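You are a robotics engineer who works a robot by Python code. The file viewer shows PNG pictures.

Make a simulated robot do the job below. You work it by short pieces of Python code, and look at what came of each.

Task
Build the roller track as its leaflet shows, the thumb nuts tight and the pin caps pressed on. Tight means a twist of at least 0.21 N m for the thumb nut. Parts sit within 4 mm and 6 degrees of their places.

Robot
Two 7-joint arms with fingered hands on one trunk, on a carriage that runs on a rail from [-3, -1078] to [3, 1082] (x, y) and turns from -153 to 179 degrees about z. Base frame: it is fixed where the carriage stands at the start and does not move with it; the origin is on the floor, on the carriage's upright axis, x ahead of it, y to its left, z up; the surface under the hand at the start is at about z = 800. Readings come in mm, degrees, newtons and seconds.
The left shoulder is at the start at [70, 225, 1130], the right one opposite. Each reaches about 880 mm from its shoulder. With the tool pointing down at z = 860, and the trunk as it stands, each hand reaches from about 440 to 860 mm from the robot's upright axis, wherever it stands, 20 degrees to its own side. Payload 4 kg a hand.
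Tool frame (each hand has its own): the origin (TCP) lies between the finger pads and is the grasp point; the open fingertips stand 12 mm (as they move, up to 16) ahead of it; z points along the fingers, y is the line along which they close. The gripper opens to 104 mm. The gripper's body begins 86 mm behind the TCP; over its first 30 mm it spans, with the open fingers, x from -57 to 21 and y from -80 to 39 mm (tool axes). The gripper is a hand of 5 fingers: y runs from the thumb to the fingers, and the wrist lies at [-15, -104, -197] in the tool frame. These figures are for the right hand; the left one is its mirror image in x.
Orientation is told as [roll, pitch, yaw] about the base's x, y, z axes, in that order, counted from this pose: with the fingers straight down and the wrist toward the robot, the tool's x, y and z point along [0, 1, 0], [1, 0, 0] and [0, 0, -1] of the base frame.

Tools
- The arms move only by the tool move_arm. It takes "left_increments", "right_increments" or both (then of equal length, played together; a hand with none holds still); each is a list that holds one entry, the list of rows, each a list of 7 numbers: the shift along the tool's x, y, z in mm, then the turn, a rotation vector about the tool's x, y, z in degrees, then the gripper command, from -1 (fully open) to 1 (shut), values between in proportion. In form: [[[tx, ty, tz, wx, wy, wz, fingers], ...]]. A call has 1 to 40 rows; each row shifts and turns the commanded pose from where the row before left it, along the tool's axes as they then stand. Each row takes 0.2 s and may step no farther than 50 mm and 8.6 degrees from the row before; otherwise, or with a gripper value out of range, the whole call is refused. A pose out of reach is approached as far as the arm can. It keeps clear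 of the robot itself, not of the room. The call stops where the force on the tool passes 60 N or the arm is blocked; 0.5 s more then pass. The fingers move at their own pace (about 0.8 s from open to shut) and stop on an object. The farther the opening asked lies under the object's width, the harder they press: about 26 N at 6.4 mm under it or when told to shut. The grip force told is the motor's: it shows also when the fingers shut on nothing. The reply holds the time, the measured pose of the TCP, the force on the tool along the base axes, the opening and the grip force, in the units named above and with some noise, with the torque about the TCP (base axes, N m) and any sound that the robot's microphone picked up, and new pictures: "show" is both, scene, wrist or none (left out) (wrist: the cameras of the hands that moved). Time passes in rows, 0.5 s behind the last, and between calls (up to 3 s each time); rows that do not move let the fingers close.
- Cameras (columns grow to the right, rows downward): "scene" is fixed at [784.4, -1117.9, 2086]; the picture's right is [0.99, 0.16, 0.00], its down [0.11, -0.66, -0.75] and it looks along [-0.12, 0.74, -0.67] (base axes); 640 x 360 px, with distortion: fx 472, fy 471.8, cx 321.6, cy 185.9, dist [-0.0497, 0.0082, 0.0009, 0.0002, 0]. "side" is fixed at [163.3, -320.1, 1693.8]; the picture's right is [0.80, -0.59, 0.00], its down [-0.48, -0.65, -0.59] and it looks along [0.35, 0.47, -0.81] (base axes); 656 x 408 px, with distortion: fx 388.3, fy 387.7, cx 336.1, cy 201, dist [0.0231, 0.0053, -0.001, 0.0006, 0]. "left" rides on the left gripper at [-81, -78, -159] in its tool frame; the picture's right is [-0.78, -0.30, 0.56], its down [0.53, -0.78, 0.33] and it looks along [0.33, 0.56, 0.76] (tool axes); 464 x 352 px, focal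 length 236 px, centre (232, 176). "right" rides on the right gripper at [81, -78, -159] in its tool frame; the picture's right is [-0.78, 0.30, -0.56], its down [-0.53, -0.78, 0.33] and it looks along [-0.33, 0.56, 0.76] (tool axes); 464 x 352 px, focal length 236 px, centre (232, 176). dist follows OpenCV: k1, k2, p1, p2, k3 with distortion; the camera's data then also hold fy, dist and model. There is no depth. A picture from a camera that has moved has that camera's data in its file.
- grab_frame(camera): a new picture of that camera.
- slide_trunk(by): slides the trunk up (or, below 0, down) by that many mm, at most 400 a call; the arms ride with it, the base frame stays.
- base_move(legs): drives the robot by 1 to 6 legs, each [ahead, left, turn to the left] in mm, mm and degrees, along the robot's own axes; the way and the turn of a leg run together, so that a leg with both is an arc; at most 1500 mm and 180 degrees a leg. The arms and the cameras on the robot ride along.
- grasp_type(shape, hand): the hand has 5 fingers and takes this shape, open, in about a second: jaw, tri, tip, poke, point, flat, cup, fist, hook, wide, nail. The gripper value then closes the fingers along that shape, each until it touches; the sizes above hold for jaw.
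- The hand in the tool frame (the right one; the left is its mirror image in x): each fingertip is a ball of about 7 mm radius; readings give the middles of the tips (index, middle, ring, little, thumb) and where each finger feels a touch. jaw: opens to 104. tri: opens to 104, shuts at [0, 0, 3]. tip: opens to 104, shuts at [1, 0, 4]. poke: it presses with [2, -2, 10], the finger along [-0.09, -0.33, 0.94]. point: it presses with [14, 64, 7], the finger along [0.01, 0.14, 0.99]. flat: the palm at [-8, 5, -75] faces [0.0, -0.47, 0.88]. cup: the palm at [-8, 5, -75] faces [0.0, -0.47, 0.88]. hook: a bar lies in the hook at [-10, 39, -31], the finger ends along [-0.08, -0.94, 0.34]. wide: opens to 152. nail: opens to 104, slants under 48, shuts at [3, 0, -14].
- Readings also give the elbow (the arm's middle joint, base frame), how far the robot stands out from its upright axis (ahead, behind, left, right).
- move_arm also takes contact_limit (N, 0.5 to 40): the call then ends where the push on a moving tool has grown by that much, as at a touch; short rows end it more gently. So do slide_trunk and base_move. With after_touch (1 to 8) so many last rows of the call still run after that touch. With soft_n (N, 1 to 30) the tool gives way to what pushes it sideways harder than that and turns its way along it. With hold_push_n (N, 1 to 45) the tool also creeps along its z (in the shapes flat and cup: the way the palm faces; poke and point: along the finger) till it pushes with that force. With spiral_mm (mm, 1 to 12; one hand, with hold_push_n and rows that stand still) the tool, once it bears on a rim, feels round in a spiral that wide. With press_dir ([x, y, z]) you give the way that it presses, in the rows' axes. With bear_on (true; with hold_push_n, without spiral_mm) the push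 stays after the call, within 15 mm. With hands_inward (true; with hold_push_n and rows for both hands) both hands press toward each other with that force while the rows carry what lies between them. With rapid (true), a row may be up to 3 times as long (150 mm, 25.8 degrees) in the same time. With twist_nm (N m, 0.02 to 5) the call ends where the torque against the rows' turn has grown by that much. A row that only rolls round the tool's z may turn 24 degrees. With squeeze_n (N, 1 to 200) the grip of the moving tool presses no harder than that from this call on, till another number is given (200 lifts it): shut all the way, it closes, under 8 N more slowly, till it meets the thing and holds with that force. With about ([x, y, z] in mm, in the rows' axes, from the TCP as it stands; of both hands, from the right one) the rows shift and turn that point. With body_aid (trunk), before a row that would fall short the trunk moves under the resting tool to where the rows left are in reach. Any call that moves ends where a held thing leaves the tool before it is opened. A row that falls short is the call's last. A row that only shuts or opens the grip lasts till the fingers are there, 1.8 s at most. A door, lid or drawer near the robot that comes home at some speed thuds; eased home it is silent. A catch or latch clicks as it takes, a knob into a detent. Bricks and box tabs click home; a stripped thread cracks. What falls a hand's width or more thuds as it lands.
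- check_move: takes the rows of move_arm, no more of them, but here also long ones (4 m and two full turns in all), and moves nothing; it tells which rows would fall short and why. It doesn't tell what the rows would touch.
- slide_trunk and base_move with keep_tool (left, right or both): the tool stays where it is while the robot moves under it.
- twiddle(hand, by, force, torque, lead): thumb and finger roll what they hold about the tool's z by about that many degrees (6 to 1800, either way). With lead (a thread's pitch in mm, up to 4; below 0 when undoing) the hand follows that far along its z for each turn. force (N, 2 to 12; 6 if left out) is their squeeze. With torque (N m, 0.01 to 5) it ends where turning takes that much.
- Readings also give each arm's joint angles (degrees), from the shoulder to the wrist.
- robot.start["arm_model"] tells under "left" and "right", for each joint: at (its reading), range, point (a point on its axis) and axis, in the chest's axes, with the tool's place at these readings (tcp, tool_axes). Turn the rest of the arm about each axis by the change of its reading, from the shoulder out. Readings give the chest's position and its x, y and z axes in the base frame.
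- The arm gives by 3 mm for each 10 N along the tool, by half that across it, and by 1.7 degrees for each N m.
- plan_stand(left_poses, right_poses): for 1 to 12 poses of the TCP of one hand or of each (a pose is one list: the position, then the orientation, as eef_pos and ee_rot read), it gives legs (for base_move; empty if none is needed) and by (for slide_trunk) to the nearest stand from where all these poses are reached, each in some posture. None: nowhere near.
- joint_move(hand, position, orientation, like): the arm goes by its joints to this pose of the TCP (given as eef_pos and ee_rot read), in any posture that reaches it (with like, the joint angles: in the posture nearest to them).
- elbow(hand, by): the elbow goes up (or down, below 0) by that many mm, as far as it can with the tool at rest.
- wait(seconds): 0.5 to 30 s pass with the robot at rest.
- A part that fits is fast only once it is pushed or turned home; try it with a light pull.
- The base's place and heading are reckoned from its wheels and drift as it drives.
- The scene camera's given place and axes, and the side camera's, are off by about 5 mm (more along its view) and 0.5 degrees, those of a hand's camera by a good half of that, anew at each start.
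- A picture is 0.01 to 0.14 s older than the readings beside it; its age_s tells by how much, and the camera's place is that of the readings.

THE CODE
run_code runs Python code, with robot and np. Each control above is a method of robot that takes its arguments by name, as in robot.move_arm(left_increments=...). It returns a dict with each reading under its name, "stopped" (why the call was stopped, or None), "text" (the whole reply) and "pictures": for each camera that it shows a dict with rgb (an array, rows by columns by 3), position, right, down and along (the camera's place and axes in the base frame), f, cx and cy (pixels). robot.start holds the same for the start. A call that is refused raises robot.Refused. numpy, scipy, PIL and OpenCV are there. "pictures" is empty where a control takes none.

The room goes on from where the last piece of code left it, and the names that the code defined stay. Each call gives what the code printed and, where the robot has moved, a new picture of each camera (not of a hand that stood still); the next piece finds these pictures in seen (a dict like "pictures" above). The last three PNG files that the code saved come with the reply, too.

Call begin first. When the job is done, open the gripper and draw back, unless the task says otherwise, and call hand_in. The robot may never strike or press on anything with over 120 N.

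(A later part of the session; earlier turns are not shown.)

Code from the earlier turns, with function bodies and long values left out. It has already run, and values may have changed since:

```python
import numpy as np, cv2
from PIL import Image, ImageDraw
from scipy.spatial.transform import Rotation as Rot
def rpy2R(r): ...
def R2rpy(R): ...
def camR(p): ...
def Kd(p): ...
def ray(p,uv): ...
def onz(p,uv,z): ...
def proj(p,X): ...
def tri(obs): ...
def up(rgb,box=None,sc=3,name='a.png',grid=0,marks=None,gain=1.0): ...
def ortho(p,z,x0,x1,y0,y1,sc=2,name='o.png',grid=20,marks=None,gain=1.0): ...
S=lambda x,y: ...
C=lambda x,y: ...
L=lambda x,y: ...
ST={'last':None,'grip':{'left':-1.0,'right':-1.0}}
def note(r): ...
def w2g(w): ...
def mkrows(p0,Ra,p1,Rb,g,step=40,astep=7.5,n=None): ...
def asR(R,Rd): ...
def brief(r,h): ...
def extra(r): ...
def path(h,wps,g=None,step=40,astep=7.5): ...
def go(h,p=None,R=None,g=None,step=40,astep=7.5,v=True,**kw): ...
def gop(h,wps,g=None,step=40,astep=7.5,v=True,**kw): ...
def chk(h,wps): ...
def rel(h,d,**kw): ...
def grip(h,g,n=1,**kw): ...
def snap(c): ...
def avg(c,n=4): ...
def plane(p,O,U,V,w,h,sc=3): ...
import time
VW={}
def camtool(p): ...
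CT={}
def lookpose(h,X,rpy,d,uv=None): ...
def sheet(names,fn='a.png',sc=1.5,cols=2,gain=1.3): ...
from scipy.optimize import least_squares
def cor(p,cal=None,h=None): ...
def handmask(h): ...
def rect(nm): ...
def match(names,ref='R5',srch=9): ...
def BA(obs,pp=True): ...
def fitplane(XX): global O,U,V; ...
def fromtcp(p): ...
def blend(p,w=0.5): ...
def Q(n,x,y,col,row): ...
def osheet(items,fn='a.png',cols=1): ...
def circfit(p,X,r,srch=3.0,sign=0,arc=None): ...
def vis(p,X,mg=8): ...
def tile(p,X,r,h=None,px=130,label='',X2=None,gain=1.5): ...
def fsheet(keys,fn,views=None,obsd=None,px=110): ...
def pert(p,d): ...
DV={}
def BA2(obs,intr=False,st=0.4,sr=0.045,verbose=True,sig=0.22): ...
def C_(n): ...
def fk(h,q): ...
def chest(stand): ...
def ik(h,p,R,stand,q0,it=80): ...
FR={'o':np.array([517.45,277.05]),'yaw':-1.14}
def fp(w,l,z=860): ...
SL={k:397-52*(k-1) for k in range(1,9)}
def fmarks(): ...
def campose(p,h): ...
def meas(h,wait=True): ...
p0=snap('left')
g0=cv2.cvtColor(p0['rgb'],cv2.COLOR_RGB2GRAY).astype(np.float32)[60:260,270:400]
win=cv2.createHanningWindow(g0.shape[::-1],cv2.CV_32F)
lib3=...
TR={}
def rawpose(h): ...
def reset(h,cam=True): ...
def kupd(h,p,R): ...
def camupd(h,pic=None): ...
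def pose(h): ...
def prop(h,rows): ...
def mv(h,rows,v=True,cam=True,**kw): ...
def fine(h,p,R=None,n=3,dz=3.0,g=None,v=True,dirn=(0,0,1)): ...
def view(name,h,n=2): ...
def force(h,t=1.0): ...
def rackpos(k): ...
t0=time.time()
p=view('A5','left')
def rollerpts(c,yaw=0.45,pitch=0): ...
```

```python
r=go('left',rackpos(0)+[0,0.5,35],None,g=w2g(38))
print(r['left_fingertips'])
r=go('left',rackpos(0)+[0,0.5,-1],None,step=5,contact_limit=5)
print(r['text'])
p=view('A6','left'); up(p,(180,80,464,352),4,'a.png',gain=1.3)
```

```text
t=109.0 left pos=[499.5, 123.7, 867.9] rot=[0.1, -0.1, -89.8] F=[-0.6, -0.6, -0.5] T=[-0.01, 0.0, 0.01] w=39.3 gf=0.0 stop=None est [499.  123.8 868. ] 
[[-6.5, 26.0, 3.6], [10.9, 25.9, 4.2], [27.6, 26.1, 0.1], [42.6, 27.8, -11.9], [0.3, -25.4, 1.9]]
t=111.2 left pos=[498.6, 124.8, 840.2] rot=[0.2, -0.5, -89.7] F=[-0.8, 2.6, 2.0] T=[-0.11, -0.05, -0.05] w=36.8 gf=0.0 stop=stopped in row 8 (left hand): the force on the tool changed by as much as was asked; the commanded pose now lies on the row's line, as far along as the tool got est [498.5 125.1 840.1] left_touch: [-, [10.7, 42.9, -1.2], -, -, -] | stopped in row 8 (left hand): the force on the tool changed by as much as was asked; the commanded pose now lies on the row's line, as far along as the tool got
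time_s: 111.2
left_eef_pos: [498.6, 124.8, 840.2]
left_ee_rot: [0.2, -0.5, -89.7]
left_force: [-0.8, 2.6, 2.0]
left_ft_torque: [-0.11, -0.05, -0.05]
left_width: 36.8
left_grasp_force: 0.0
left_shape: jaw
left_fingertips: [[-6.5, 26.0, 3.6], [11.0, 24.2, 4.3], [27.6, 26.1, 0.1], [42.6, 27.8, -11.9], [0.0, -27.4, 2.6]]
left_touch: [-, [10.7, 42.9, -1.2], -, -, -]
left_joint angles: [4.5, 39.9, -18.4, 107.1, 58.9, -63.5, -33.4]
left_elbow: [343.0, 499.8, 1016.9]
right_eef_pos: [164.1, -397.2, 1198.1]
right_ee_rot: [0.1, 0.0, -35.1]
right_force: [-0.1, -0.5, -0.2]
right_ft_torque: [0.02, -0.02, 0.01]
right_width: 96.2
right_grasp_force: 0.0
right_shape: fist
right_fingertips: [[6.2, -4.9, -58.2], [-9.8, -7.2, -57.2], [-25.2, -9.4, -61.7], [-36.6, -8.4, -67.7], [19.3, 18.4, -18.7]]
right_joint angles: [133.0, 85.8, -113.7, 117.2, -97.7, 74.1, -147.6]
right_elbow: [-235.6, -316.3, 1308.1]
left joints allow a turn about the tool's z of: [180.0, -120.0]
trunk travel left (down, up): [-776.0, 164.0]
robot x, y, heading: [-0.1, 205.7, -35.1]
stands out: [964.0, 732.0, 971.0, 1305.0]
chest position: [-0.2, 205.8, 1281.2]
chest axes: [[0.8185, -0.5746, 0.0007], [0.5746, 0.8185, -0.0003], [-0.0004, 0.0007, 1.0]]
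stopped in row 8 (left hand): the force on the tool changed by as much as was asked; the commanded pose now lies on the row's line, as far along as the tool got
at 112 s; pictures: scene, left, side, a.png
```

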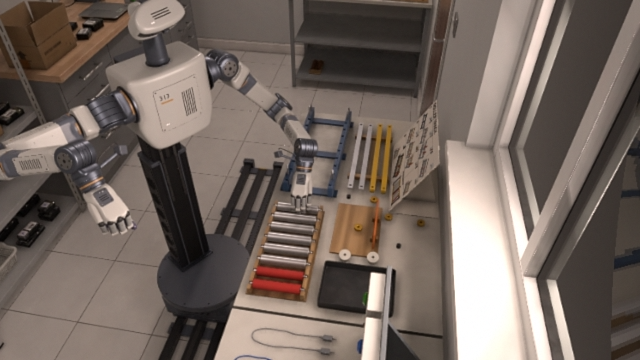

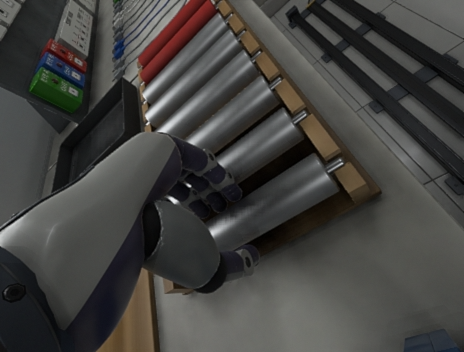

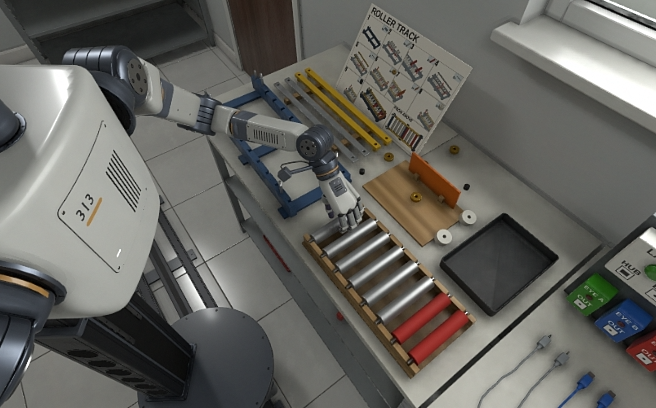

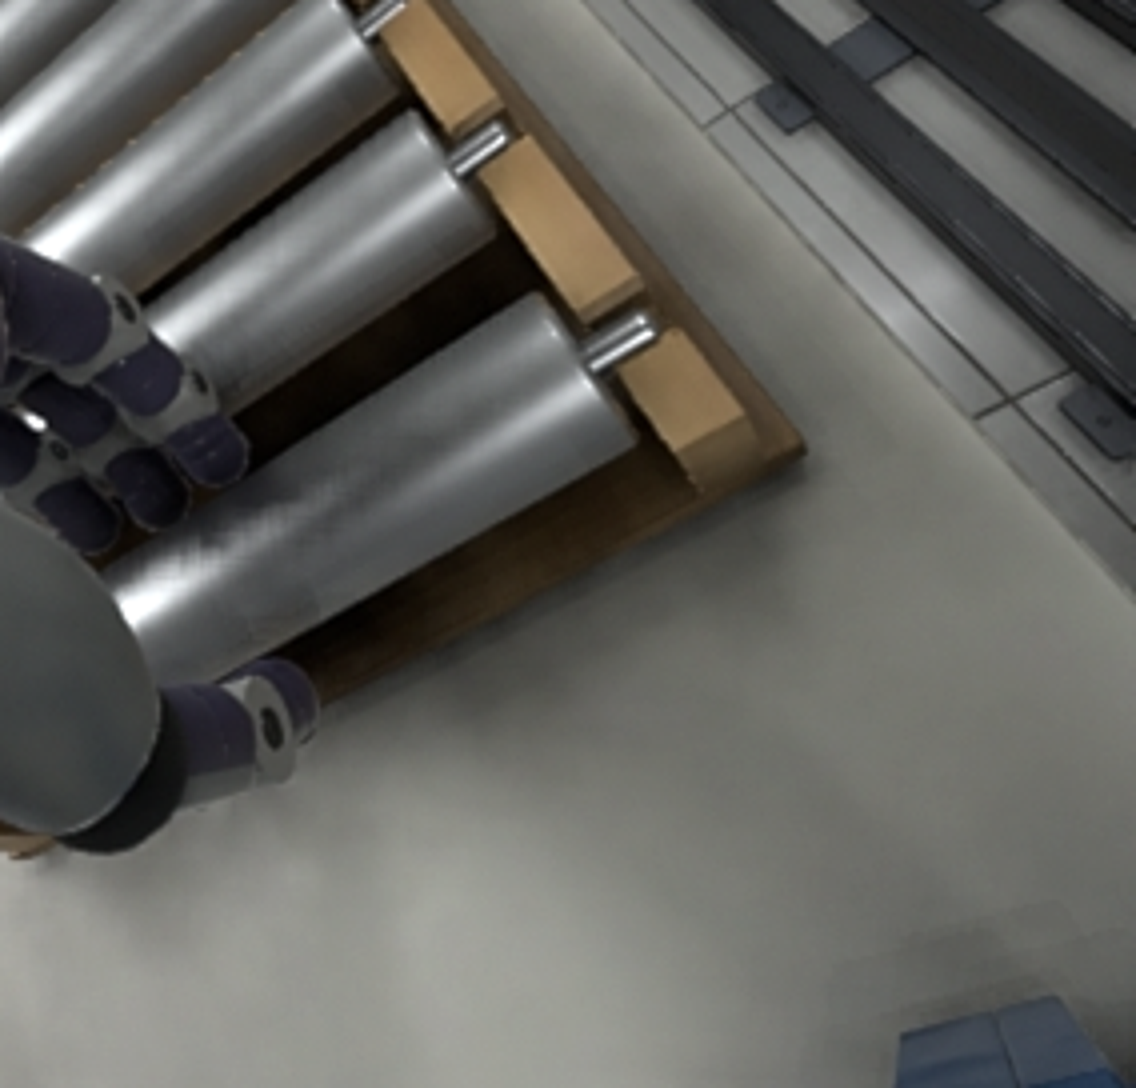

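```python
r=rel('left',[0,0,25])
def toolcam(p):
    """the camera of a view, told in its tool frame"""
    Rt=rpy2R(p['rot']); q=dict(p); q['position']=Rt.T@(p['position']-p['tcp']); q['right'],q['down'],q['along']=camR(p)@Rt; return q
def onplane(p,uv,ax,val):
    o,v=ray(p,uv); return o+v*(val-o[ax])/v[ax]
tc=toolcam(C_('A6'))
print('thumb ip',onplane(tc,(247.6,261.8),0,-9),'tip',onplane(tc,(180+287/4,80+690/4),0,0), 'thumb mp',onplane(tc,(180+150/4,80+770/4),0,-4))
print('index dip',onplane(tc,(228.9,175.3),0,-14),'pip',onplane(tc,(210.3,155.8),0,-14),'tip',onplane(tc,(180+220/4,80+457/4),0,-6.5))
up(C_('A6'),(130,120,290,310),6,'a.png',marks=proj(tc,VW['A6']['tips']),gain=1.8)
```

```text
t=112.4 left pos=[499.0, 123.7, 864.0] rot=[0.2, -0.4, -89.7] F=[0.5, -0.2, 0.6] T=[0.0, -0.02, 0.0] w=39.0 gf=0.1 stop=None est [498.9 124.4 864.8] 
thumb ip [ -9. -37. -18.] tip [ -0.  -24.2  10.5] thumb mp [ -4.  -42.4 -45.4]
index dip [-14.   33.8 -10. ] pip [-14.   44.8 -29.9] tip [-6.5 24.4  4.5]
at 112 s; pictures: scene, left, side, a.png
```

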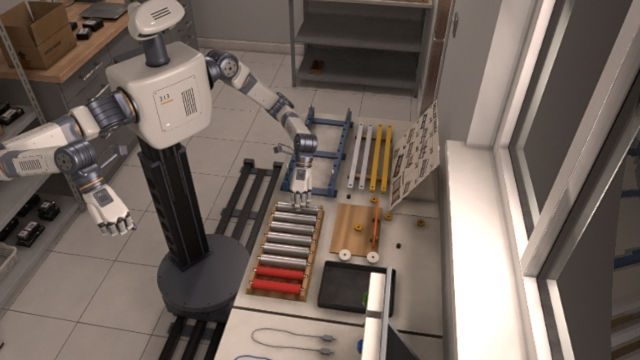

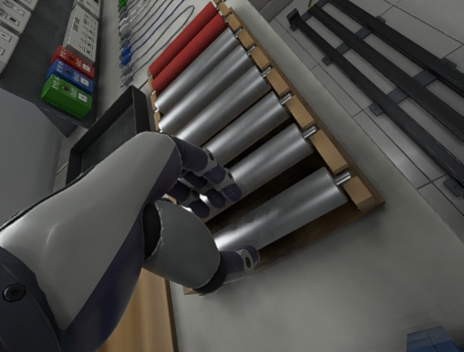

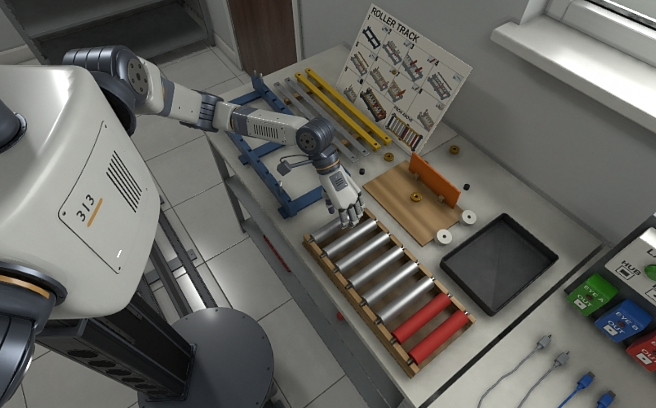

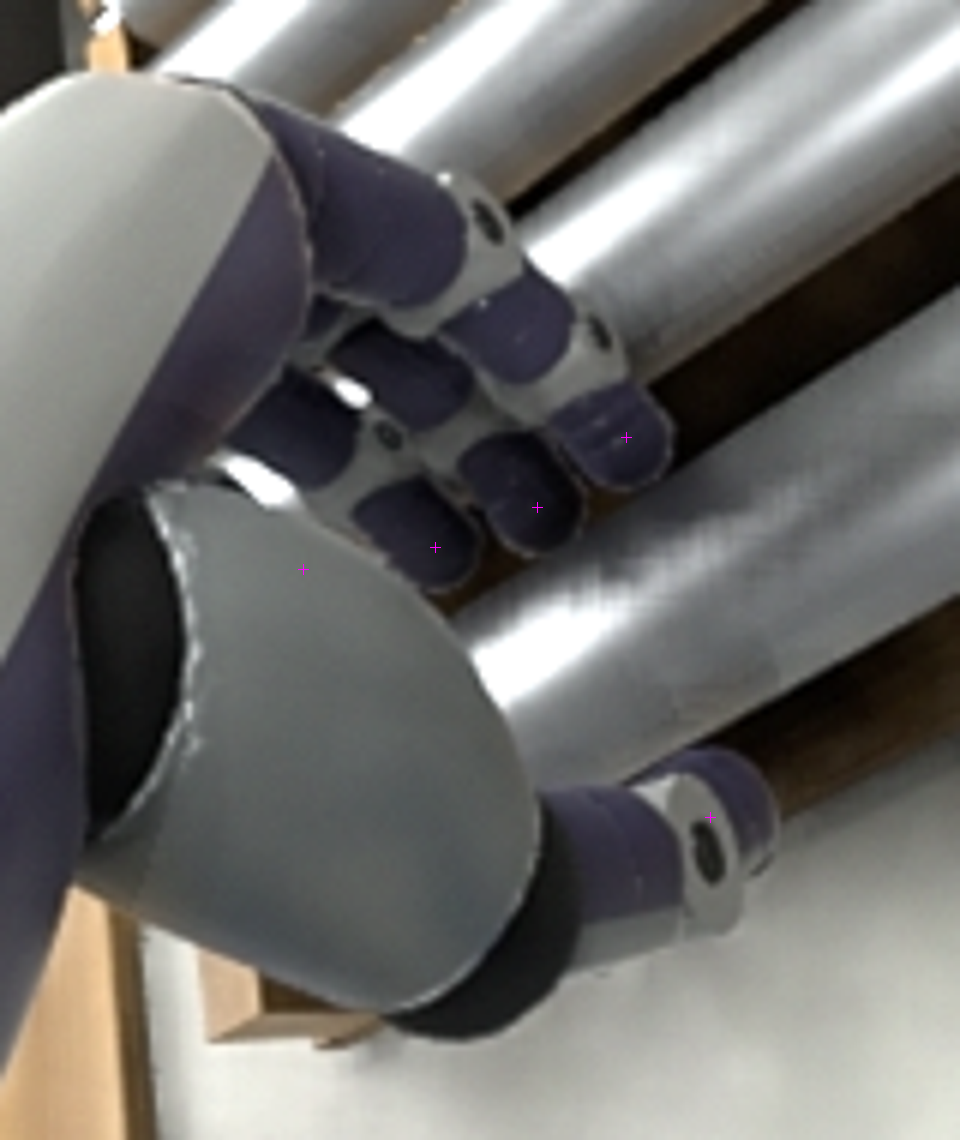

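```python
stand=(205.7,-35,1281)
for p,qq in (([525,675,930],[-45,60,75,60,98,-108,-100]),([525,675,853],[-45,60,75,60,98,-108,-100]),([500,-190,833],[60,15,-65,65,64,-58,-7])):
    print(ik('left',p,[0,-15,-90],stand,qq))
def Rg(yaw,tilt): return rpy2R([0,-tilt,yaw-90])
Rk=Rg(0.45,15); c=rackpos(0)+[0,0.5,-0.5]; T=c-2*Rk[:,2]
r=fine('left',T+[0,0,22],Rk,n=2,g=w2g(39))
r=go('left',T,Rk,step=4,contact_limit=5)
print(r.get('left_touch'),r['left_fingertips'])
p=view('A6','left'); up(p,(180,80,464,352),4,'a.png',gain=1.3)
```

```text
(array([ -38.8,   58.1,   56.8,   46.2,  108.8, -108.8, -116.4]), np.float64(3.0096906087668207e-13), np.float64(6.187238089965177), array([ 279.,  648., 1145.]))
(array([ -23.4,   59.8,   38.2,   28. ,  106.2, -105.6, -130.2]), np.float64(4.907064408858009e-13), np.float64(9.37620819605499), array([ 318.2,  623.9, 1127.7]))
(array([ 45.3,  14.2, -61.1,  63.4,  66.1, -32.9, -26.3]), np.float64(4.4220492941575334e-13), np.float64(37.20707363729238), array([ 424.5,  264.2, 1053.1]))
fine left est [498.8 124.  856.4] [0.23, -15.04, -89.47] F [0.5, -0.3, -0.3] w 39.1
t=116.5 left pos=[498.9, 125.3, 833.3] rot=[-0.1, -14.8, -89.4] F=[0.0, -0.9, -0.3] T=[0.0, 0.0, 0.0] w=39.1 gf=0.0 stop=None est [498.6 124.4 834.4] 
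None [[-6.5, 26.9, 4.2], [11.0, 26.5, 3.9], [27.9, 26.2, 0.7], [42.8, 29.5, -12.2], [0.0, -28.3, 2.7]]
at 117 s; pictures: scene, left, side, a.png
```

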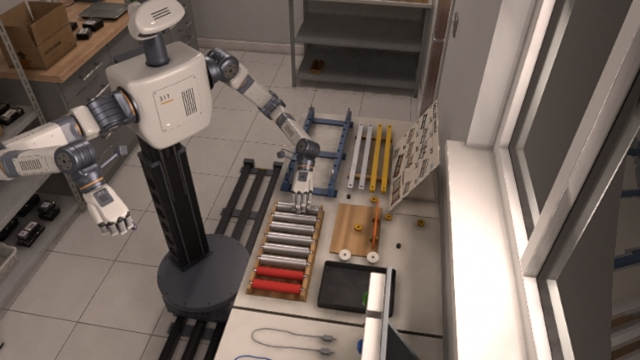

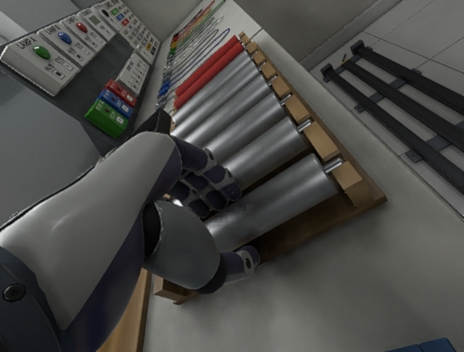

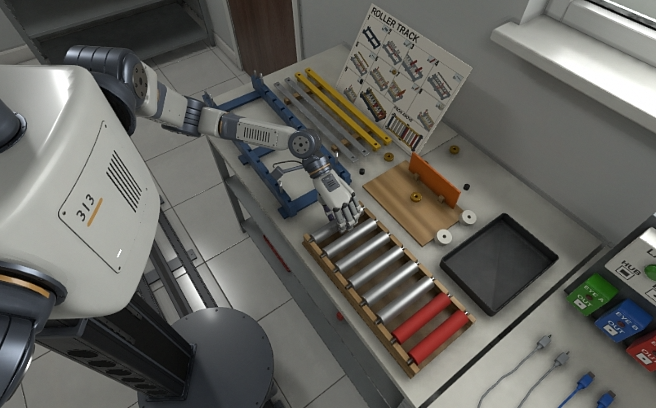

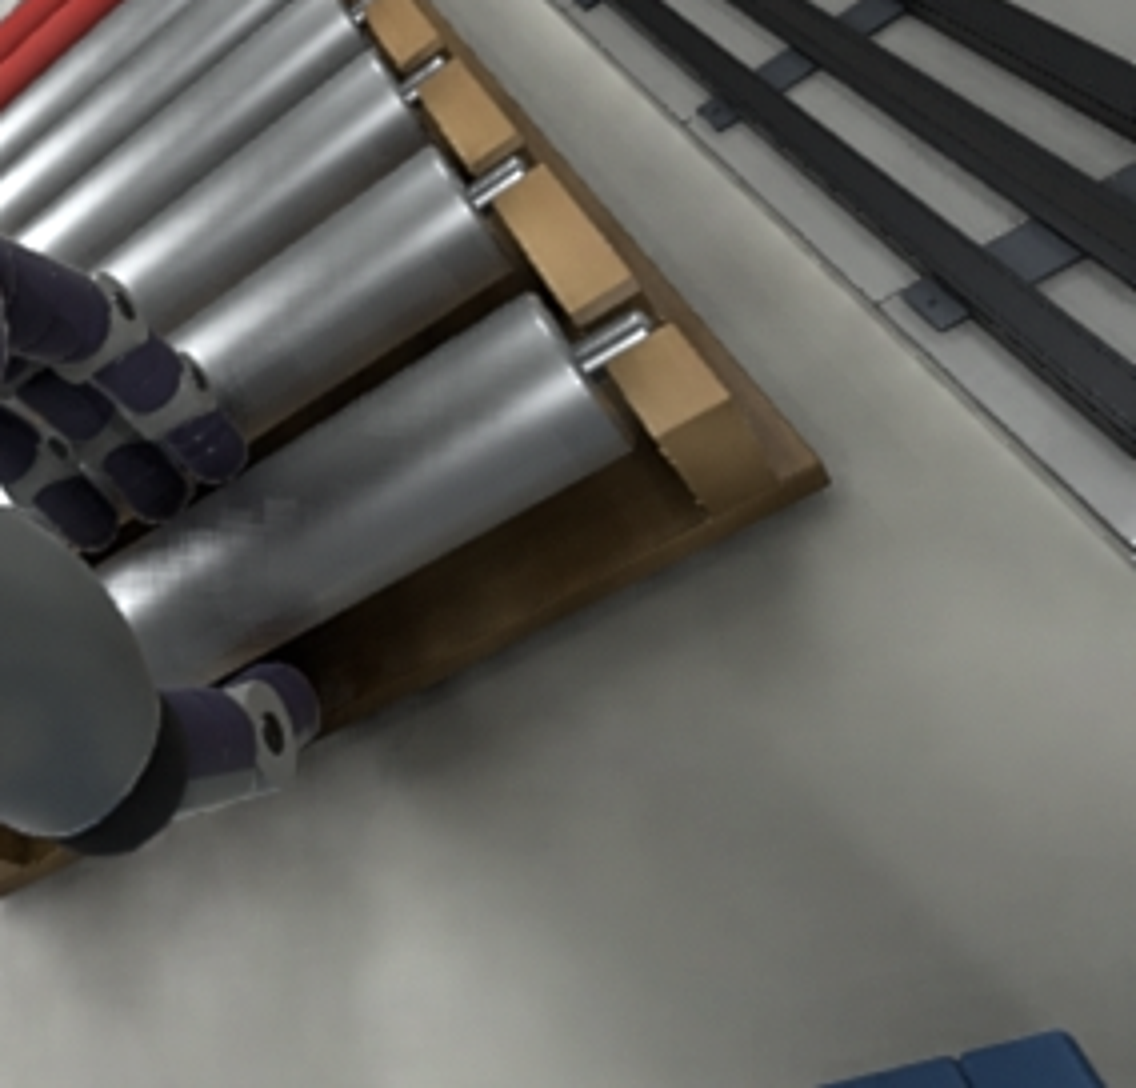

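```python
r=grip('left',1,squeeze_n=14); print(r['left_fingertips'])
r=rel('left',[0,0,30],step=6); print(r['left_fingertips'], force('left'))
p=view('A7','left'); up(p,(180,80,464,352),4,'a.png',gain=1.3,marks=proj(p,rollerpts(c+[0,0,30])))
```

```text
t=117.9 left pos=[498.7, 124.9, 833.7] rot=[0.0, -14.9, -89.5] F=[-0.3, -0.4, 0.1] T=[-0.03, 0.0, -0.04] w=26.9 gf=14.7 stop=None est [498.5 124.4 834.5] left_mean force: [-0.07, -0.73, 0.18] | left_touch: [[-6.6, 15.3, 4.1], [11.2, 15.3, 4.9], [28.3, 15.5, 0.7], -, [0.2, -17.2, 2.5]] | right_mean force: [-0.32, 0.06, 0.38]
[[-6.7, 20.9, 3.8], [10.8, 21.1, 4.6], [28.2, 20.6, -0.2], [42.9, 17.4, -11.5], [-0.2, -22.4, 2.6]]
t=119.4 left pos=[498.8, 125.6, 865.3] rot=[0.0, -14.9, -89.4] F=[0.7, -0.1, -2.9] T=[0.0, 0.01, 0.02] w=27.1 gf=13.4 stop=None est [498.7 124.8 864.7] left_touch: [[-7.4, 15.4, 4.2], [10.2, 14.3, 4.8], [27.0, 13.6, 2.4], -, [-0.6, -15.5, 2.9]]
[[-6.7, 20.9, 3.8], [10.8, 19.4, 3.8], [28.3, 18.7, 0.5], [42.9, 17.0, -11.6], [-0.9, -21.3, 2.7]] [-0.  -0.2 -2. ]
at 121 s; pictures: scene, left, side, a.png
```

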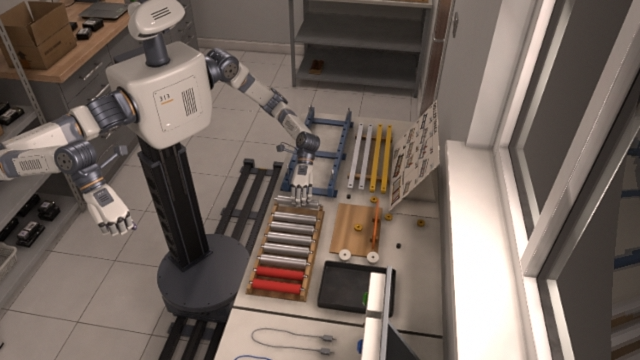

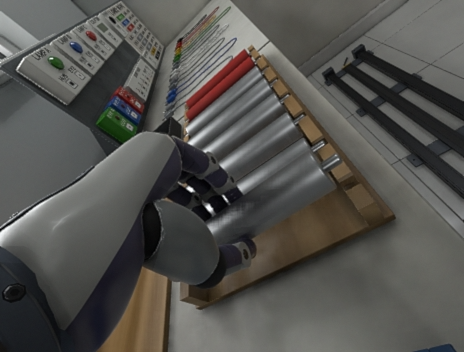

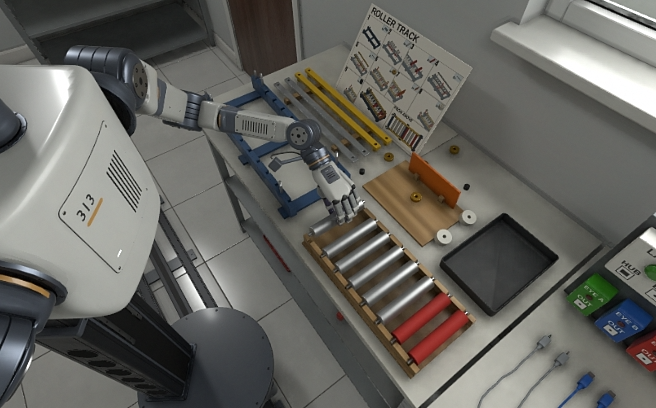

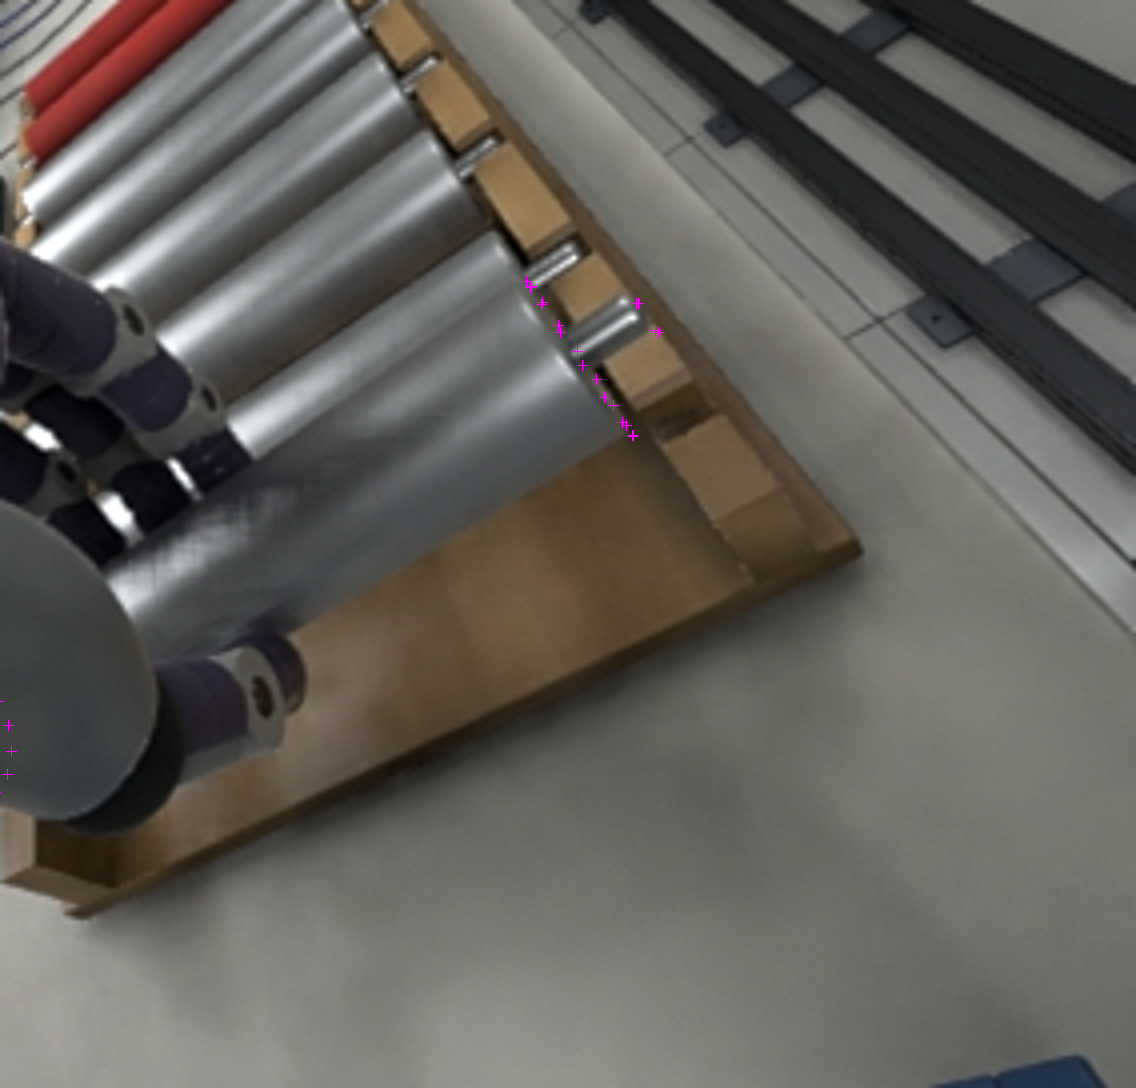

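```python
lib4=r'''
from scipy.ndimage import map_coordinates, gaussian_filter
def imgf(p):
    if '_f' not in p: p['_f']=gaussian_filter(p['rgb'].astype(np.float32),(0.5,0.5,0))
    return p['_f']
def edgesearch(p,P,Tn,rng,thr=4.0):
    """P 3D points, Tn 3D tangents -> pixel found, normal, strength"""
    uv=np.atleast_2d(proj(p,P)); t=np.atleast_2d(proj(p,P+Tn*0.5))-uv; t/=np.linalg.norm(t,axis=1)[:,None]+1e-9; n=np.c_[-t[:,1],t[:,0]]
    ss=np.arange(-rng-.5,rng+.501,.125); I=imgf(p); acc=0
    for k in(-1,0,1):
        X=uv[:,None]+ss[None,:,None]*n[:,None]+k*t[:,None]
        acc=acc+np.stack([map_coordinates(I[...,c],[X[...,1],X[...,0]],order=1,mode='nearest') for c in range(3)],-1)/3
    G=np.linalg.norm(acc[:,8:]-acc[:,:-8],axis=-1)/1.732; s2=ss[4:-4]
    i=(G*np.exp(-(s2/(rng*1.2))**2)).argmax(1); g=G[np.arange(len(i)),i]; off=np.zeros(len(i))
    for j in range(len(i)):
        w=np.clip(G[j]-0.6*g[j],0,None)*(np.abs(s2-s2[i[j]])<1.3); off[j]=(w*s2).sum()/(w.sum()+1e-9)
    H,W=I.shape[:2]
    ok=(g>thr)&(i>0)&(i<len(s2)-1)&(uv[:,0]>3)&(uv[:,0]<W-4)&(uv[:,1]>3)&(uv[:,1]<H-4)
    return uv+off[:,None]*n,n,g,ok
def edgefit(views,model,x0,sig,rngs=(5,3,2,1.5),prior=None,thr=4.0,draw=None,s=0.3):
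    """model(x,view)->(P,T). sig: prior sigmas"""
    x=np.array(x0,float); x0=x.copy(); sig=np.array(sig,float)
    for rg in rngs:
        D=[]
        for p in views:
            P,Tn=model(x,p); uv,n,g,ok=edgesearch(p,P,Tn,rg,thr)
            if p.get('mask') is not None:
                q=np.clip(np.round(uv).astype(int),0,np.array(p['mask'].shape[::-1])-1); ok&=p['mask'][q[:,1],q[:,0]]>0
            D.append((uv,n,np.minimum(g/12,1),ok))
        def f(x,full=False):
            e=[((np.atleast_2d(proj(p,model(x,p)[0]))-uv)*n).sum(1) for p,(uv,n,w,ok) in zip(views,D)]
            if full: return e
            e=np.concatenate([(a*w)[ok] for a,(uv,n,w,ok) in zip(e,D)])/s; c=max(1,rg/2)
            e=np.sign(e)*c*np.sqrt(np.log1p((e/c)**2))
            return np.r_[e*0.5,(x-x0)/sig,prior(x) if prior else []]
        sol=least_squares(f,x,diff_step=None,x_scale=np.minimum(sig,1)); x=sol.x
    e=f(x,True); al=np.concatenate([a[d[3]] for a,d in zip(e,D)])
    sd=np.sqrt(np.diag(np.linalg.inv(sol.jac.T@sol.jac)))
    info=dict(n=len(al),inl=int((np.abs(al)<0.6).sum()),med=round(float(np.median(np.abs(al))),2) if len(al) else 9,sd=np.round(sd,2).tolist())
    if draw:
        ims=[]
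        for p,d in zip(views,D):
            uv=np.atleast_2d(proj(p,model(x,p)[0])); H,W=p['rgb'].shape[:2]
            k=(uv[:,0]>0)&(uv[:,0]<W)&(uv[:,1]>0)&(uv[:,1]<H)
            if not k.any(): continue
            lo=np.maximum(uv[k].min(0)-20,0).astype(int);hi=np.minimum(uv[k].max(0)+20,[W,H]).astype(int)
            sc=min(8,700/max(hi-lo)); im=up(p,(*lo,*hi),sc,None,gain=1.4); dr=ImageDraw.Draw(im)
            for a,o in zip(uv,d[3]):
                X,Y=(a-lo+.5)*sc; dr.ellipse([X-1,Y-1,X+1,Y+1],fill=(255,0,255) if o else (255,255,0))
            ims.append(im)
        osheet(ims,draw,cols=min(2,len(ims)))
    return x,info
def cylsil(cam,c,a,r,xs):
    P=[]
    for sg in(-1,1):
        d=cam-c; d=d-(d@a)*a; L=np.linalg.norm(d); d/=L; e=np.cross(a,d)
        o=r*(r/L*d+sg*np.sqrt(1-(r/L)**2)*e); P+=[c+o+x*a for x in xs]
    return np.array(P),np.tile(a,(len(P),1))
def cylend(cam,c,a,r,angs):
    d=cam-c; d=d-(d@a)*a; d/=np.linalg.norm(d); e=np.cross(a,d); t=np.radians(angs)
    return c+r*(np.outer(np.cos(t),d)+np.outer(np.sin(t),e)),np.outer(-np.sin(t),d)+np.outer(np.cos(t),e)
def cat(*A): return np.vstack([a[0] for a in A]),np.vstack([a[1] for a in A])
def raxis(x): a=np.array([1,np.tan(np.radians(x[3])),np.tan(np.radians(x[4]))]); return a/np.linalg.norm(a)
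def rollermodel(x,p):
    c=x[:3];a=raxis(x);cam=p['position']
    return cat(cylsil(cam,c,a,16,np.arange(-74,-12,2.5)),cylend(cam,c-78*a,a,16,np.r_[np.arange(-70,-20,7),np.arange(21,71,7)]),cylsil(cam,c,a,4,np.arange(-88,-80,1.5)),cylend(cam,c-90.5*a,a,3.6,np.arange(-40,41,20)))
'''
open('lib4.py','w').write(lib4); exec(lib4)
Rp=Rg(FR['yaw'],15)
r=gop('left',[([499,125,945],None),(fp(0,85,945),Rp)])
p=view('A8','left'); tc=toolcam(p)
x,info=edgefit([tc],rollermodel,[0,0,3,-2,0],[3,1,2,4,3],draw='a.png'); print(np.round(x,2).tolist(),info)
p=C_('A6');x6,info=edgefit([toolcam(p)],rollermodel,[0,0,3,0,0],[3,1,2,4,3],draw='b.png'); print(np.round(x6,2).tolist(),info)
```

```text
t=123.2 left pos=[518.6, 361.9, 946.8] rot=[0.1, -15.2, -91.3] F=[-0.3, -0.5, -2.2] T=[0.01, 0.01, 0.02] w=26.4 gf=13.9 stop=None est [518.4 362.4 946.4] left_touch: [[-6.2, 15.2, 3.9], [10.3, 16.1, 4.3], [27.2, 15.1, 2.5], -, [1.3, -16.2, 3.1]]
[0.34, -0.43, 3.04, -1.99, -0.39] {'n': 77, 'inl': 73, 'med': 0.14, 'sd': [0.26, 0.49, 1.01, 0.61, 1.22]}
[0.12, -0.95, 2.72, 0.03, -0.53] {'n': 75, 'inl': 70, 'med': 0.09, 'sd': [0.26, 0.45, 0.95, 0.51, 1.09]}
at 124 s; pictures: scene, left, side, a.png, b.png
```

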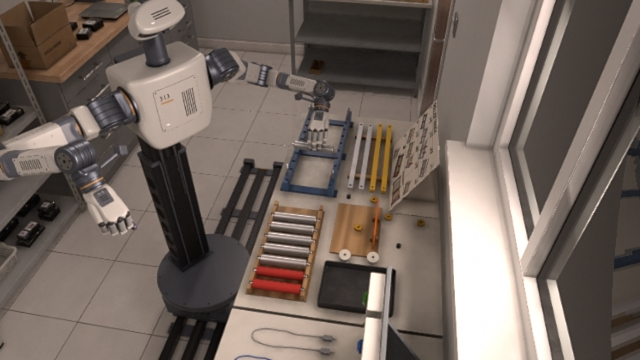

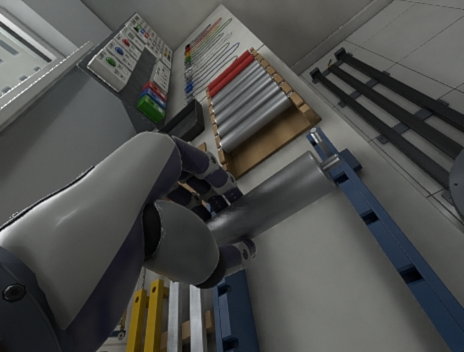

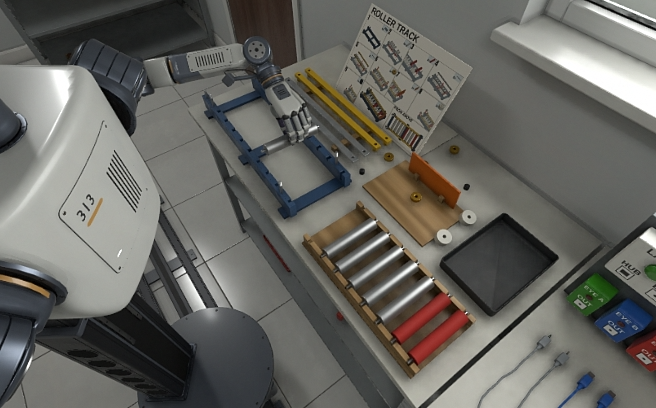

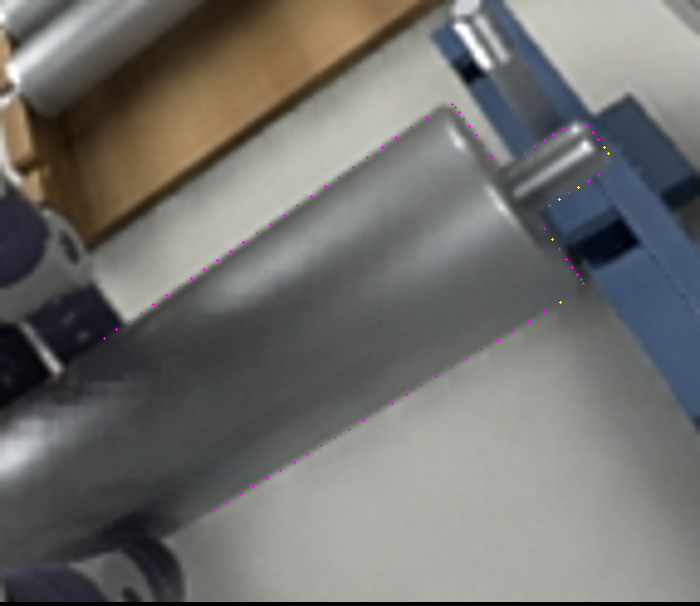

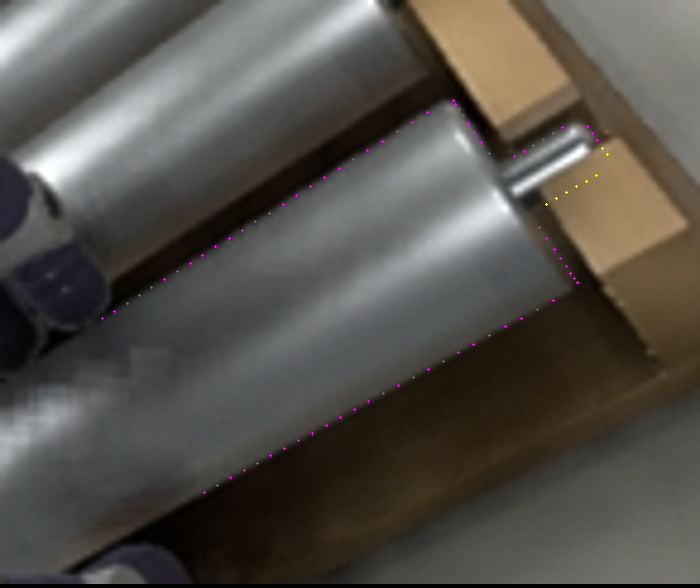

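```python
def rollermodel(x,p):
    c=x[:3];a=raxis(x);cam=p['position']
    return cat(cylsil(cam,c,a,16,np.arange(-74,-12,2.5)),cylend(cam,c-78*a,a,15.7,np.r_[np.arange(-70,-20,7),np.arange(21,71,7)]),cylsil(cam,c,a,4,np.arange(-88,-80,1.5)),cylend(cam,c-91*a,a,3.6,np.arange(-40,41,20)))
def partpose(x):
    a=raxis(x); y=np.cross([0,0,1],a); y/=np.linalg.norm(y); return x[:3],np.c_[a,y,np.cross(a,y)]
def tcp_for(x,cw,Rw):
    c,Rt=partpose(x); R=Rw@Rt.T; return np.array(cw)-R@c,R
def seg(a,b,st=2.0):
    a=np.array(a,float);b=np.array(b,float);n=max(2,int(np.linalg.norm(b-a)/st)); t=(np.arange(n)+.5)/n
    return a+np.outer(t,b-a),np.tile((b-a)/np.linalg.norm(b-a),(n,1))
def xf(x,PT,about):
    Rz=Rot.from_euler('z',x[3],degrees=True).as_matrix(); return (PT[0]-about)@Rz.T+about+x[:3],PT[1]@Rz.T
def railfit(p,l0,side=-1,span=90,skip=(),draw=None):
    """where the rail is seen against the map: dx,dy,dz,dyaw at fp(side*90,l0)"""
    E=[]; 
    ls=sorted(list(SL.values())+[-35])
    for a,b in zip([-54]+ls,ls+[500]):
        a+=8;b-=8
        a=max(a,l0-span);b=min(b,l0+span)
        if b-a>5: E+=[seg(fp(side*100,a),fp(side*100,b),3),seg(fp(side*80,a),fp(side*80,b),3)]
    for l in SL.values():
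        if abs(l-l0)<span and l not in skip:
            E+=[seg(fp(side*92,l-4),fp(side*92,l+4),1.5)]
            sg=1 if p['position'][1]>fp(0,l)[1] else -1
            E+=[seg(fp(side*82,l+sg*5.5),fp(side*90,l+sg*5.5),1.5),seg(fp(side*82,l-sg*4.5,858.5),fp(side*90,l-sg*4.5,858.5),1.5)]
    PT=cat(*E); ab=fp(side*90,l0)
    return edgefit([p],lambda x,q:xf(x,PT,ab),[0,0,0,0],[2,2,.3,.15],rngs=(3,2,1.5),draw=draw,thr=3)
x,info=edgefit([tc],rollermodel,[0,0,3,-2,0],[3,1,1.5,4,1]); print(np.round(x,2).tolist(),info)
T,Rt=tcp_for(x,fp(0,SL[7],871),Rp)
r=fine('left',T,Rt,n=3,dz=5)
p=view('A9','left')
x,info=edgefit([toolcam(p)],rollermodel,x,[3,1,1.5,4,1],draw='a.png'); print(np.round(x,2).tolist(),info)
d,info=railfit(p,SL[7],skip=(SL[7],),draw='b.png'); print(np.round(d,2).tolist(),info)
tp,R=pose('left'); print('ends',tp+R@(x[:3]-91*raxis(x))-fp(-91,SL[7]),tp+R@(x[:3]+91*raxis(x))-fp(91,SL[7]))
```

```text
[0.21, -0.34, 3.21, -1.78, 0.04] {'n': 77, 'inl': 71, 'med': 0.14, 'sd': [0.2, 0.39, 0.77, 0.43, 0.78]}
fine left est [518.8 362.6 873.9] [0.45, -14.93, -93.09] F [-0.1, -0.1, -2.9] w 24.4
[1.51, -0.42, 3.28, -2.01, 0.07] {'n': 81, 'inl': 65, 'med': 0.17, 'sd': [0.22, 0.39, 0.79, 0.4, 0.77]}
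[0.58, -0.11, 0.04, 0.01] {'n': 112, 'inl': 99, 'med': 0.14, 'sd': [0.06, 0.18, 0.23, 0.06]}
ends [ 1.2 -0.1 10.9] [ 1.2  0.2 10.4]
at 127 s; pictures: scene, left, side, a.png, b.png
```

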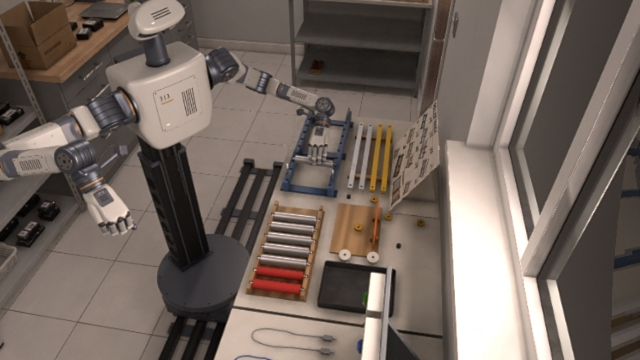

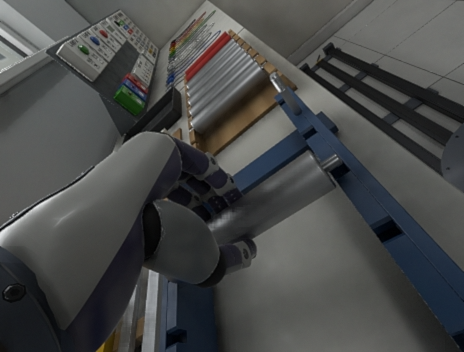

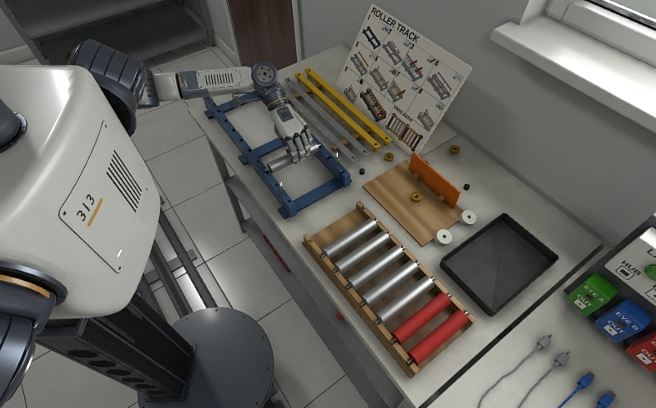

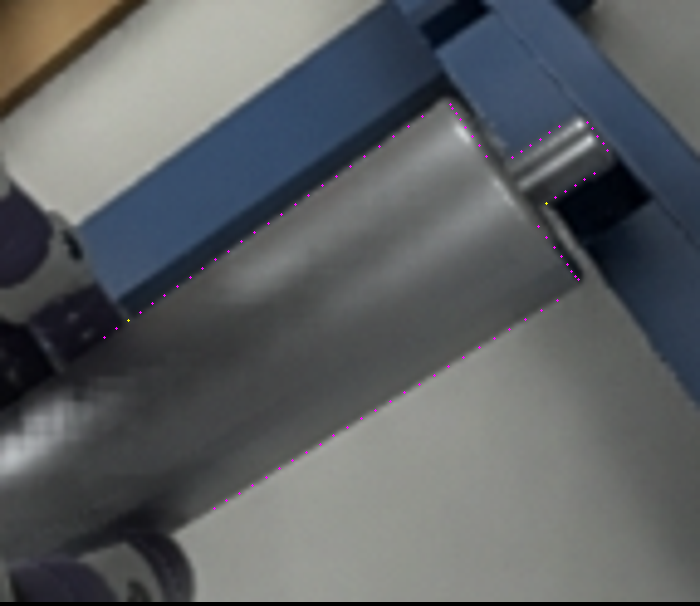

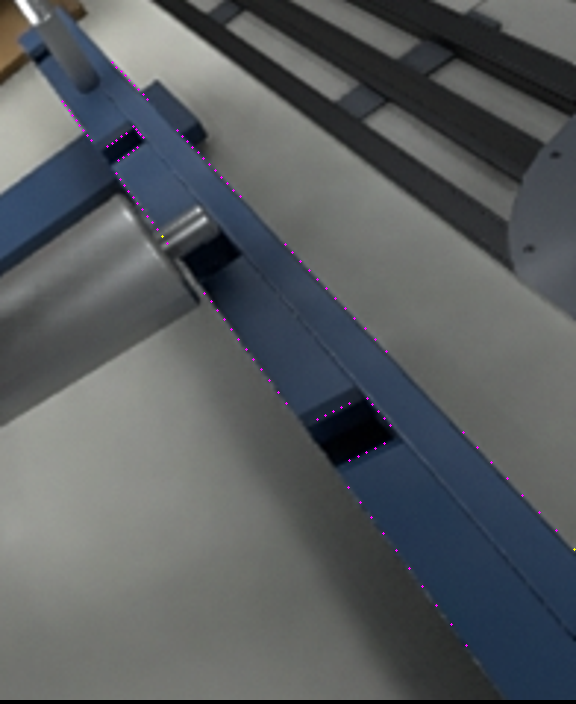

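```python
def toolend(n,z=3,sc=14):
    tc=toolcam(C_(n)); return ortho(tc,z,-100,-68,-22,24,sc,None,2,gain=1.6)
osheet([toolend(n) for n in('A6','A7','A8','A9')],'a.png',2)
```

```text
at 127 s; pictures: a.png
```

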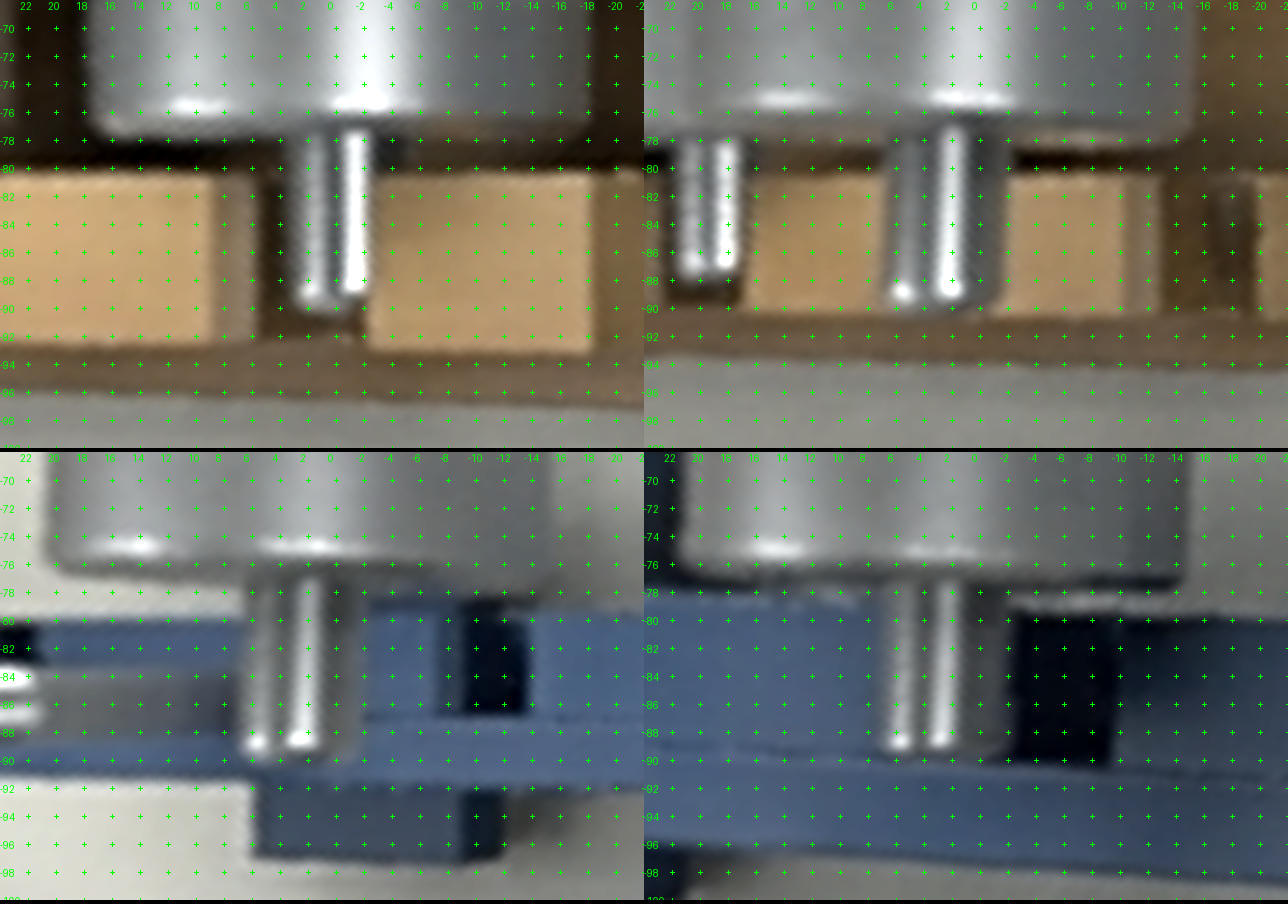

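```python
r=rel('left',[0.4,0,-2],v=False)
r=rel('left',[0,0,-17],step=1.5,contact_limit=4)
tp,R=pose('left'); print('roller centre',tp+R@x[:3],force('left'))
p=view('A10','left'); up(p,(230,100,400,260),6,'a.png',gain=1.4)
```

```text
t=130.5 left pos=[522.2, 362.9, 856.5] rot=[0.6, -15.1, -93.1] F=[0.1, -0.2, 1.1] T=[0.01, -0.05, -0.02] w=24.3 gf=13.9 stop=None est [519.9 362.8 855.3] left_touch: [[-5.8, 15.9, 3.7], [9.5, 15.2, 4.1], [27.0, 15.0, 2.1], -, [-0.4, -16.9, 2.8]]
roller centre [521.4 362.3 852. ] [-0.1 -0.1  2. ]
at 132 s; pictures: scene, left, side, a.png
```

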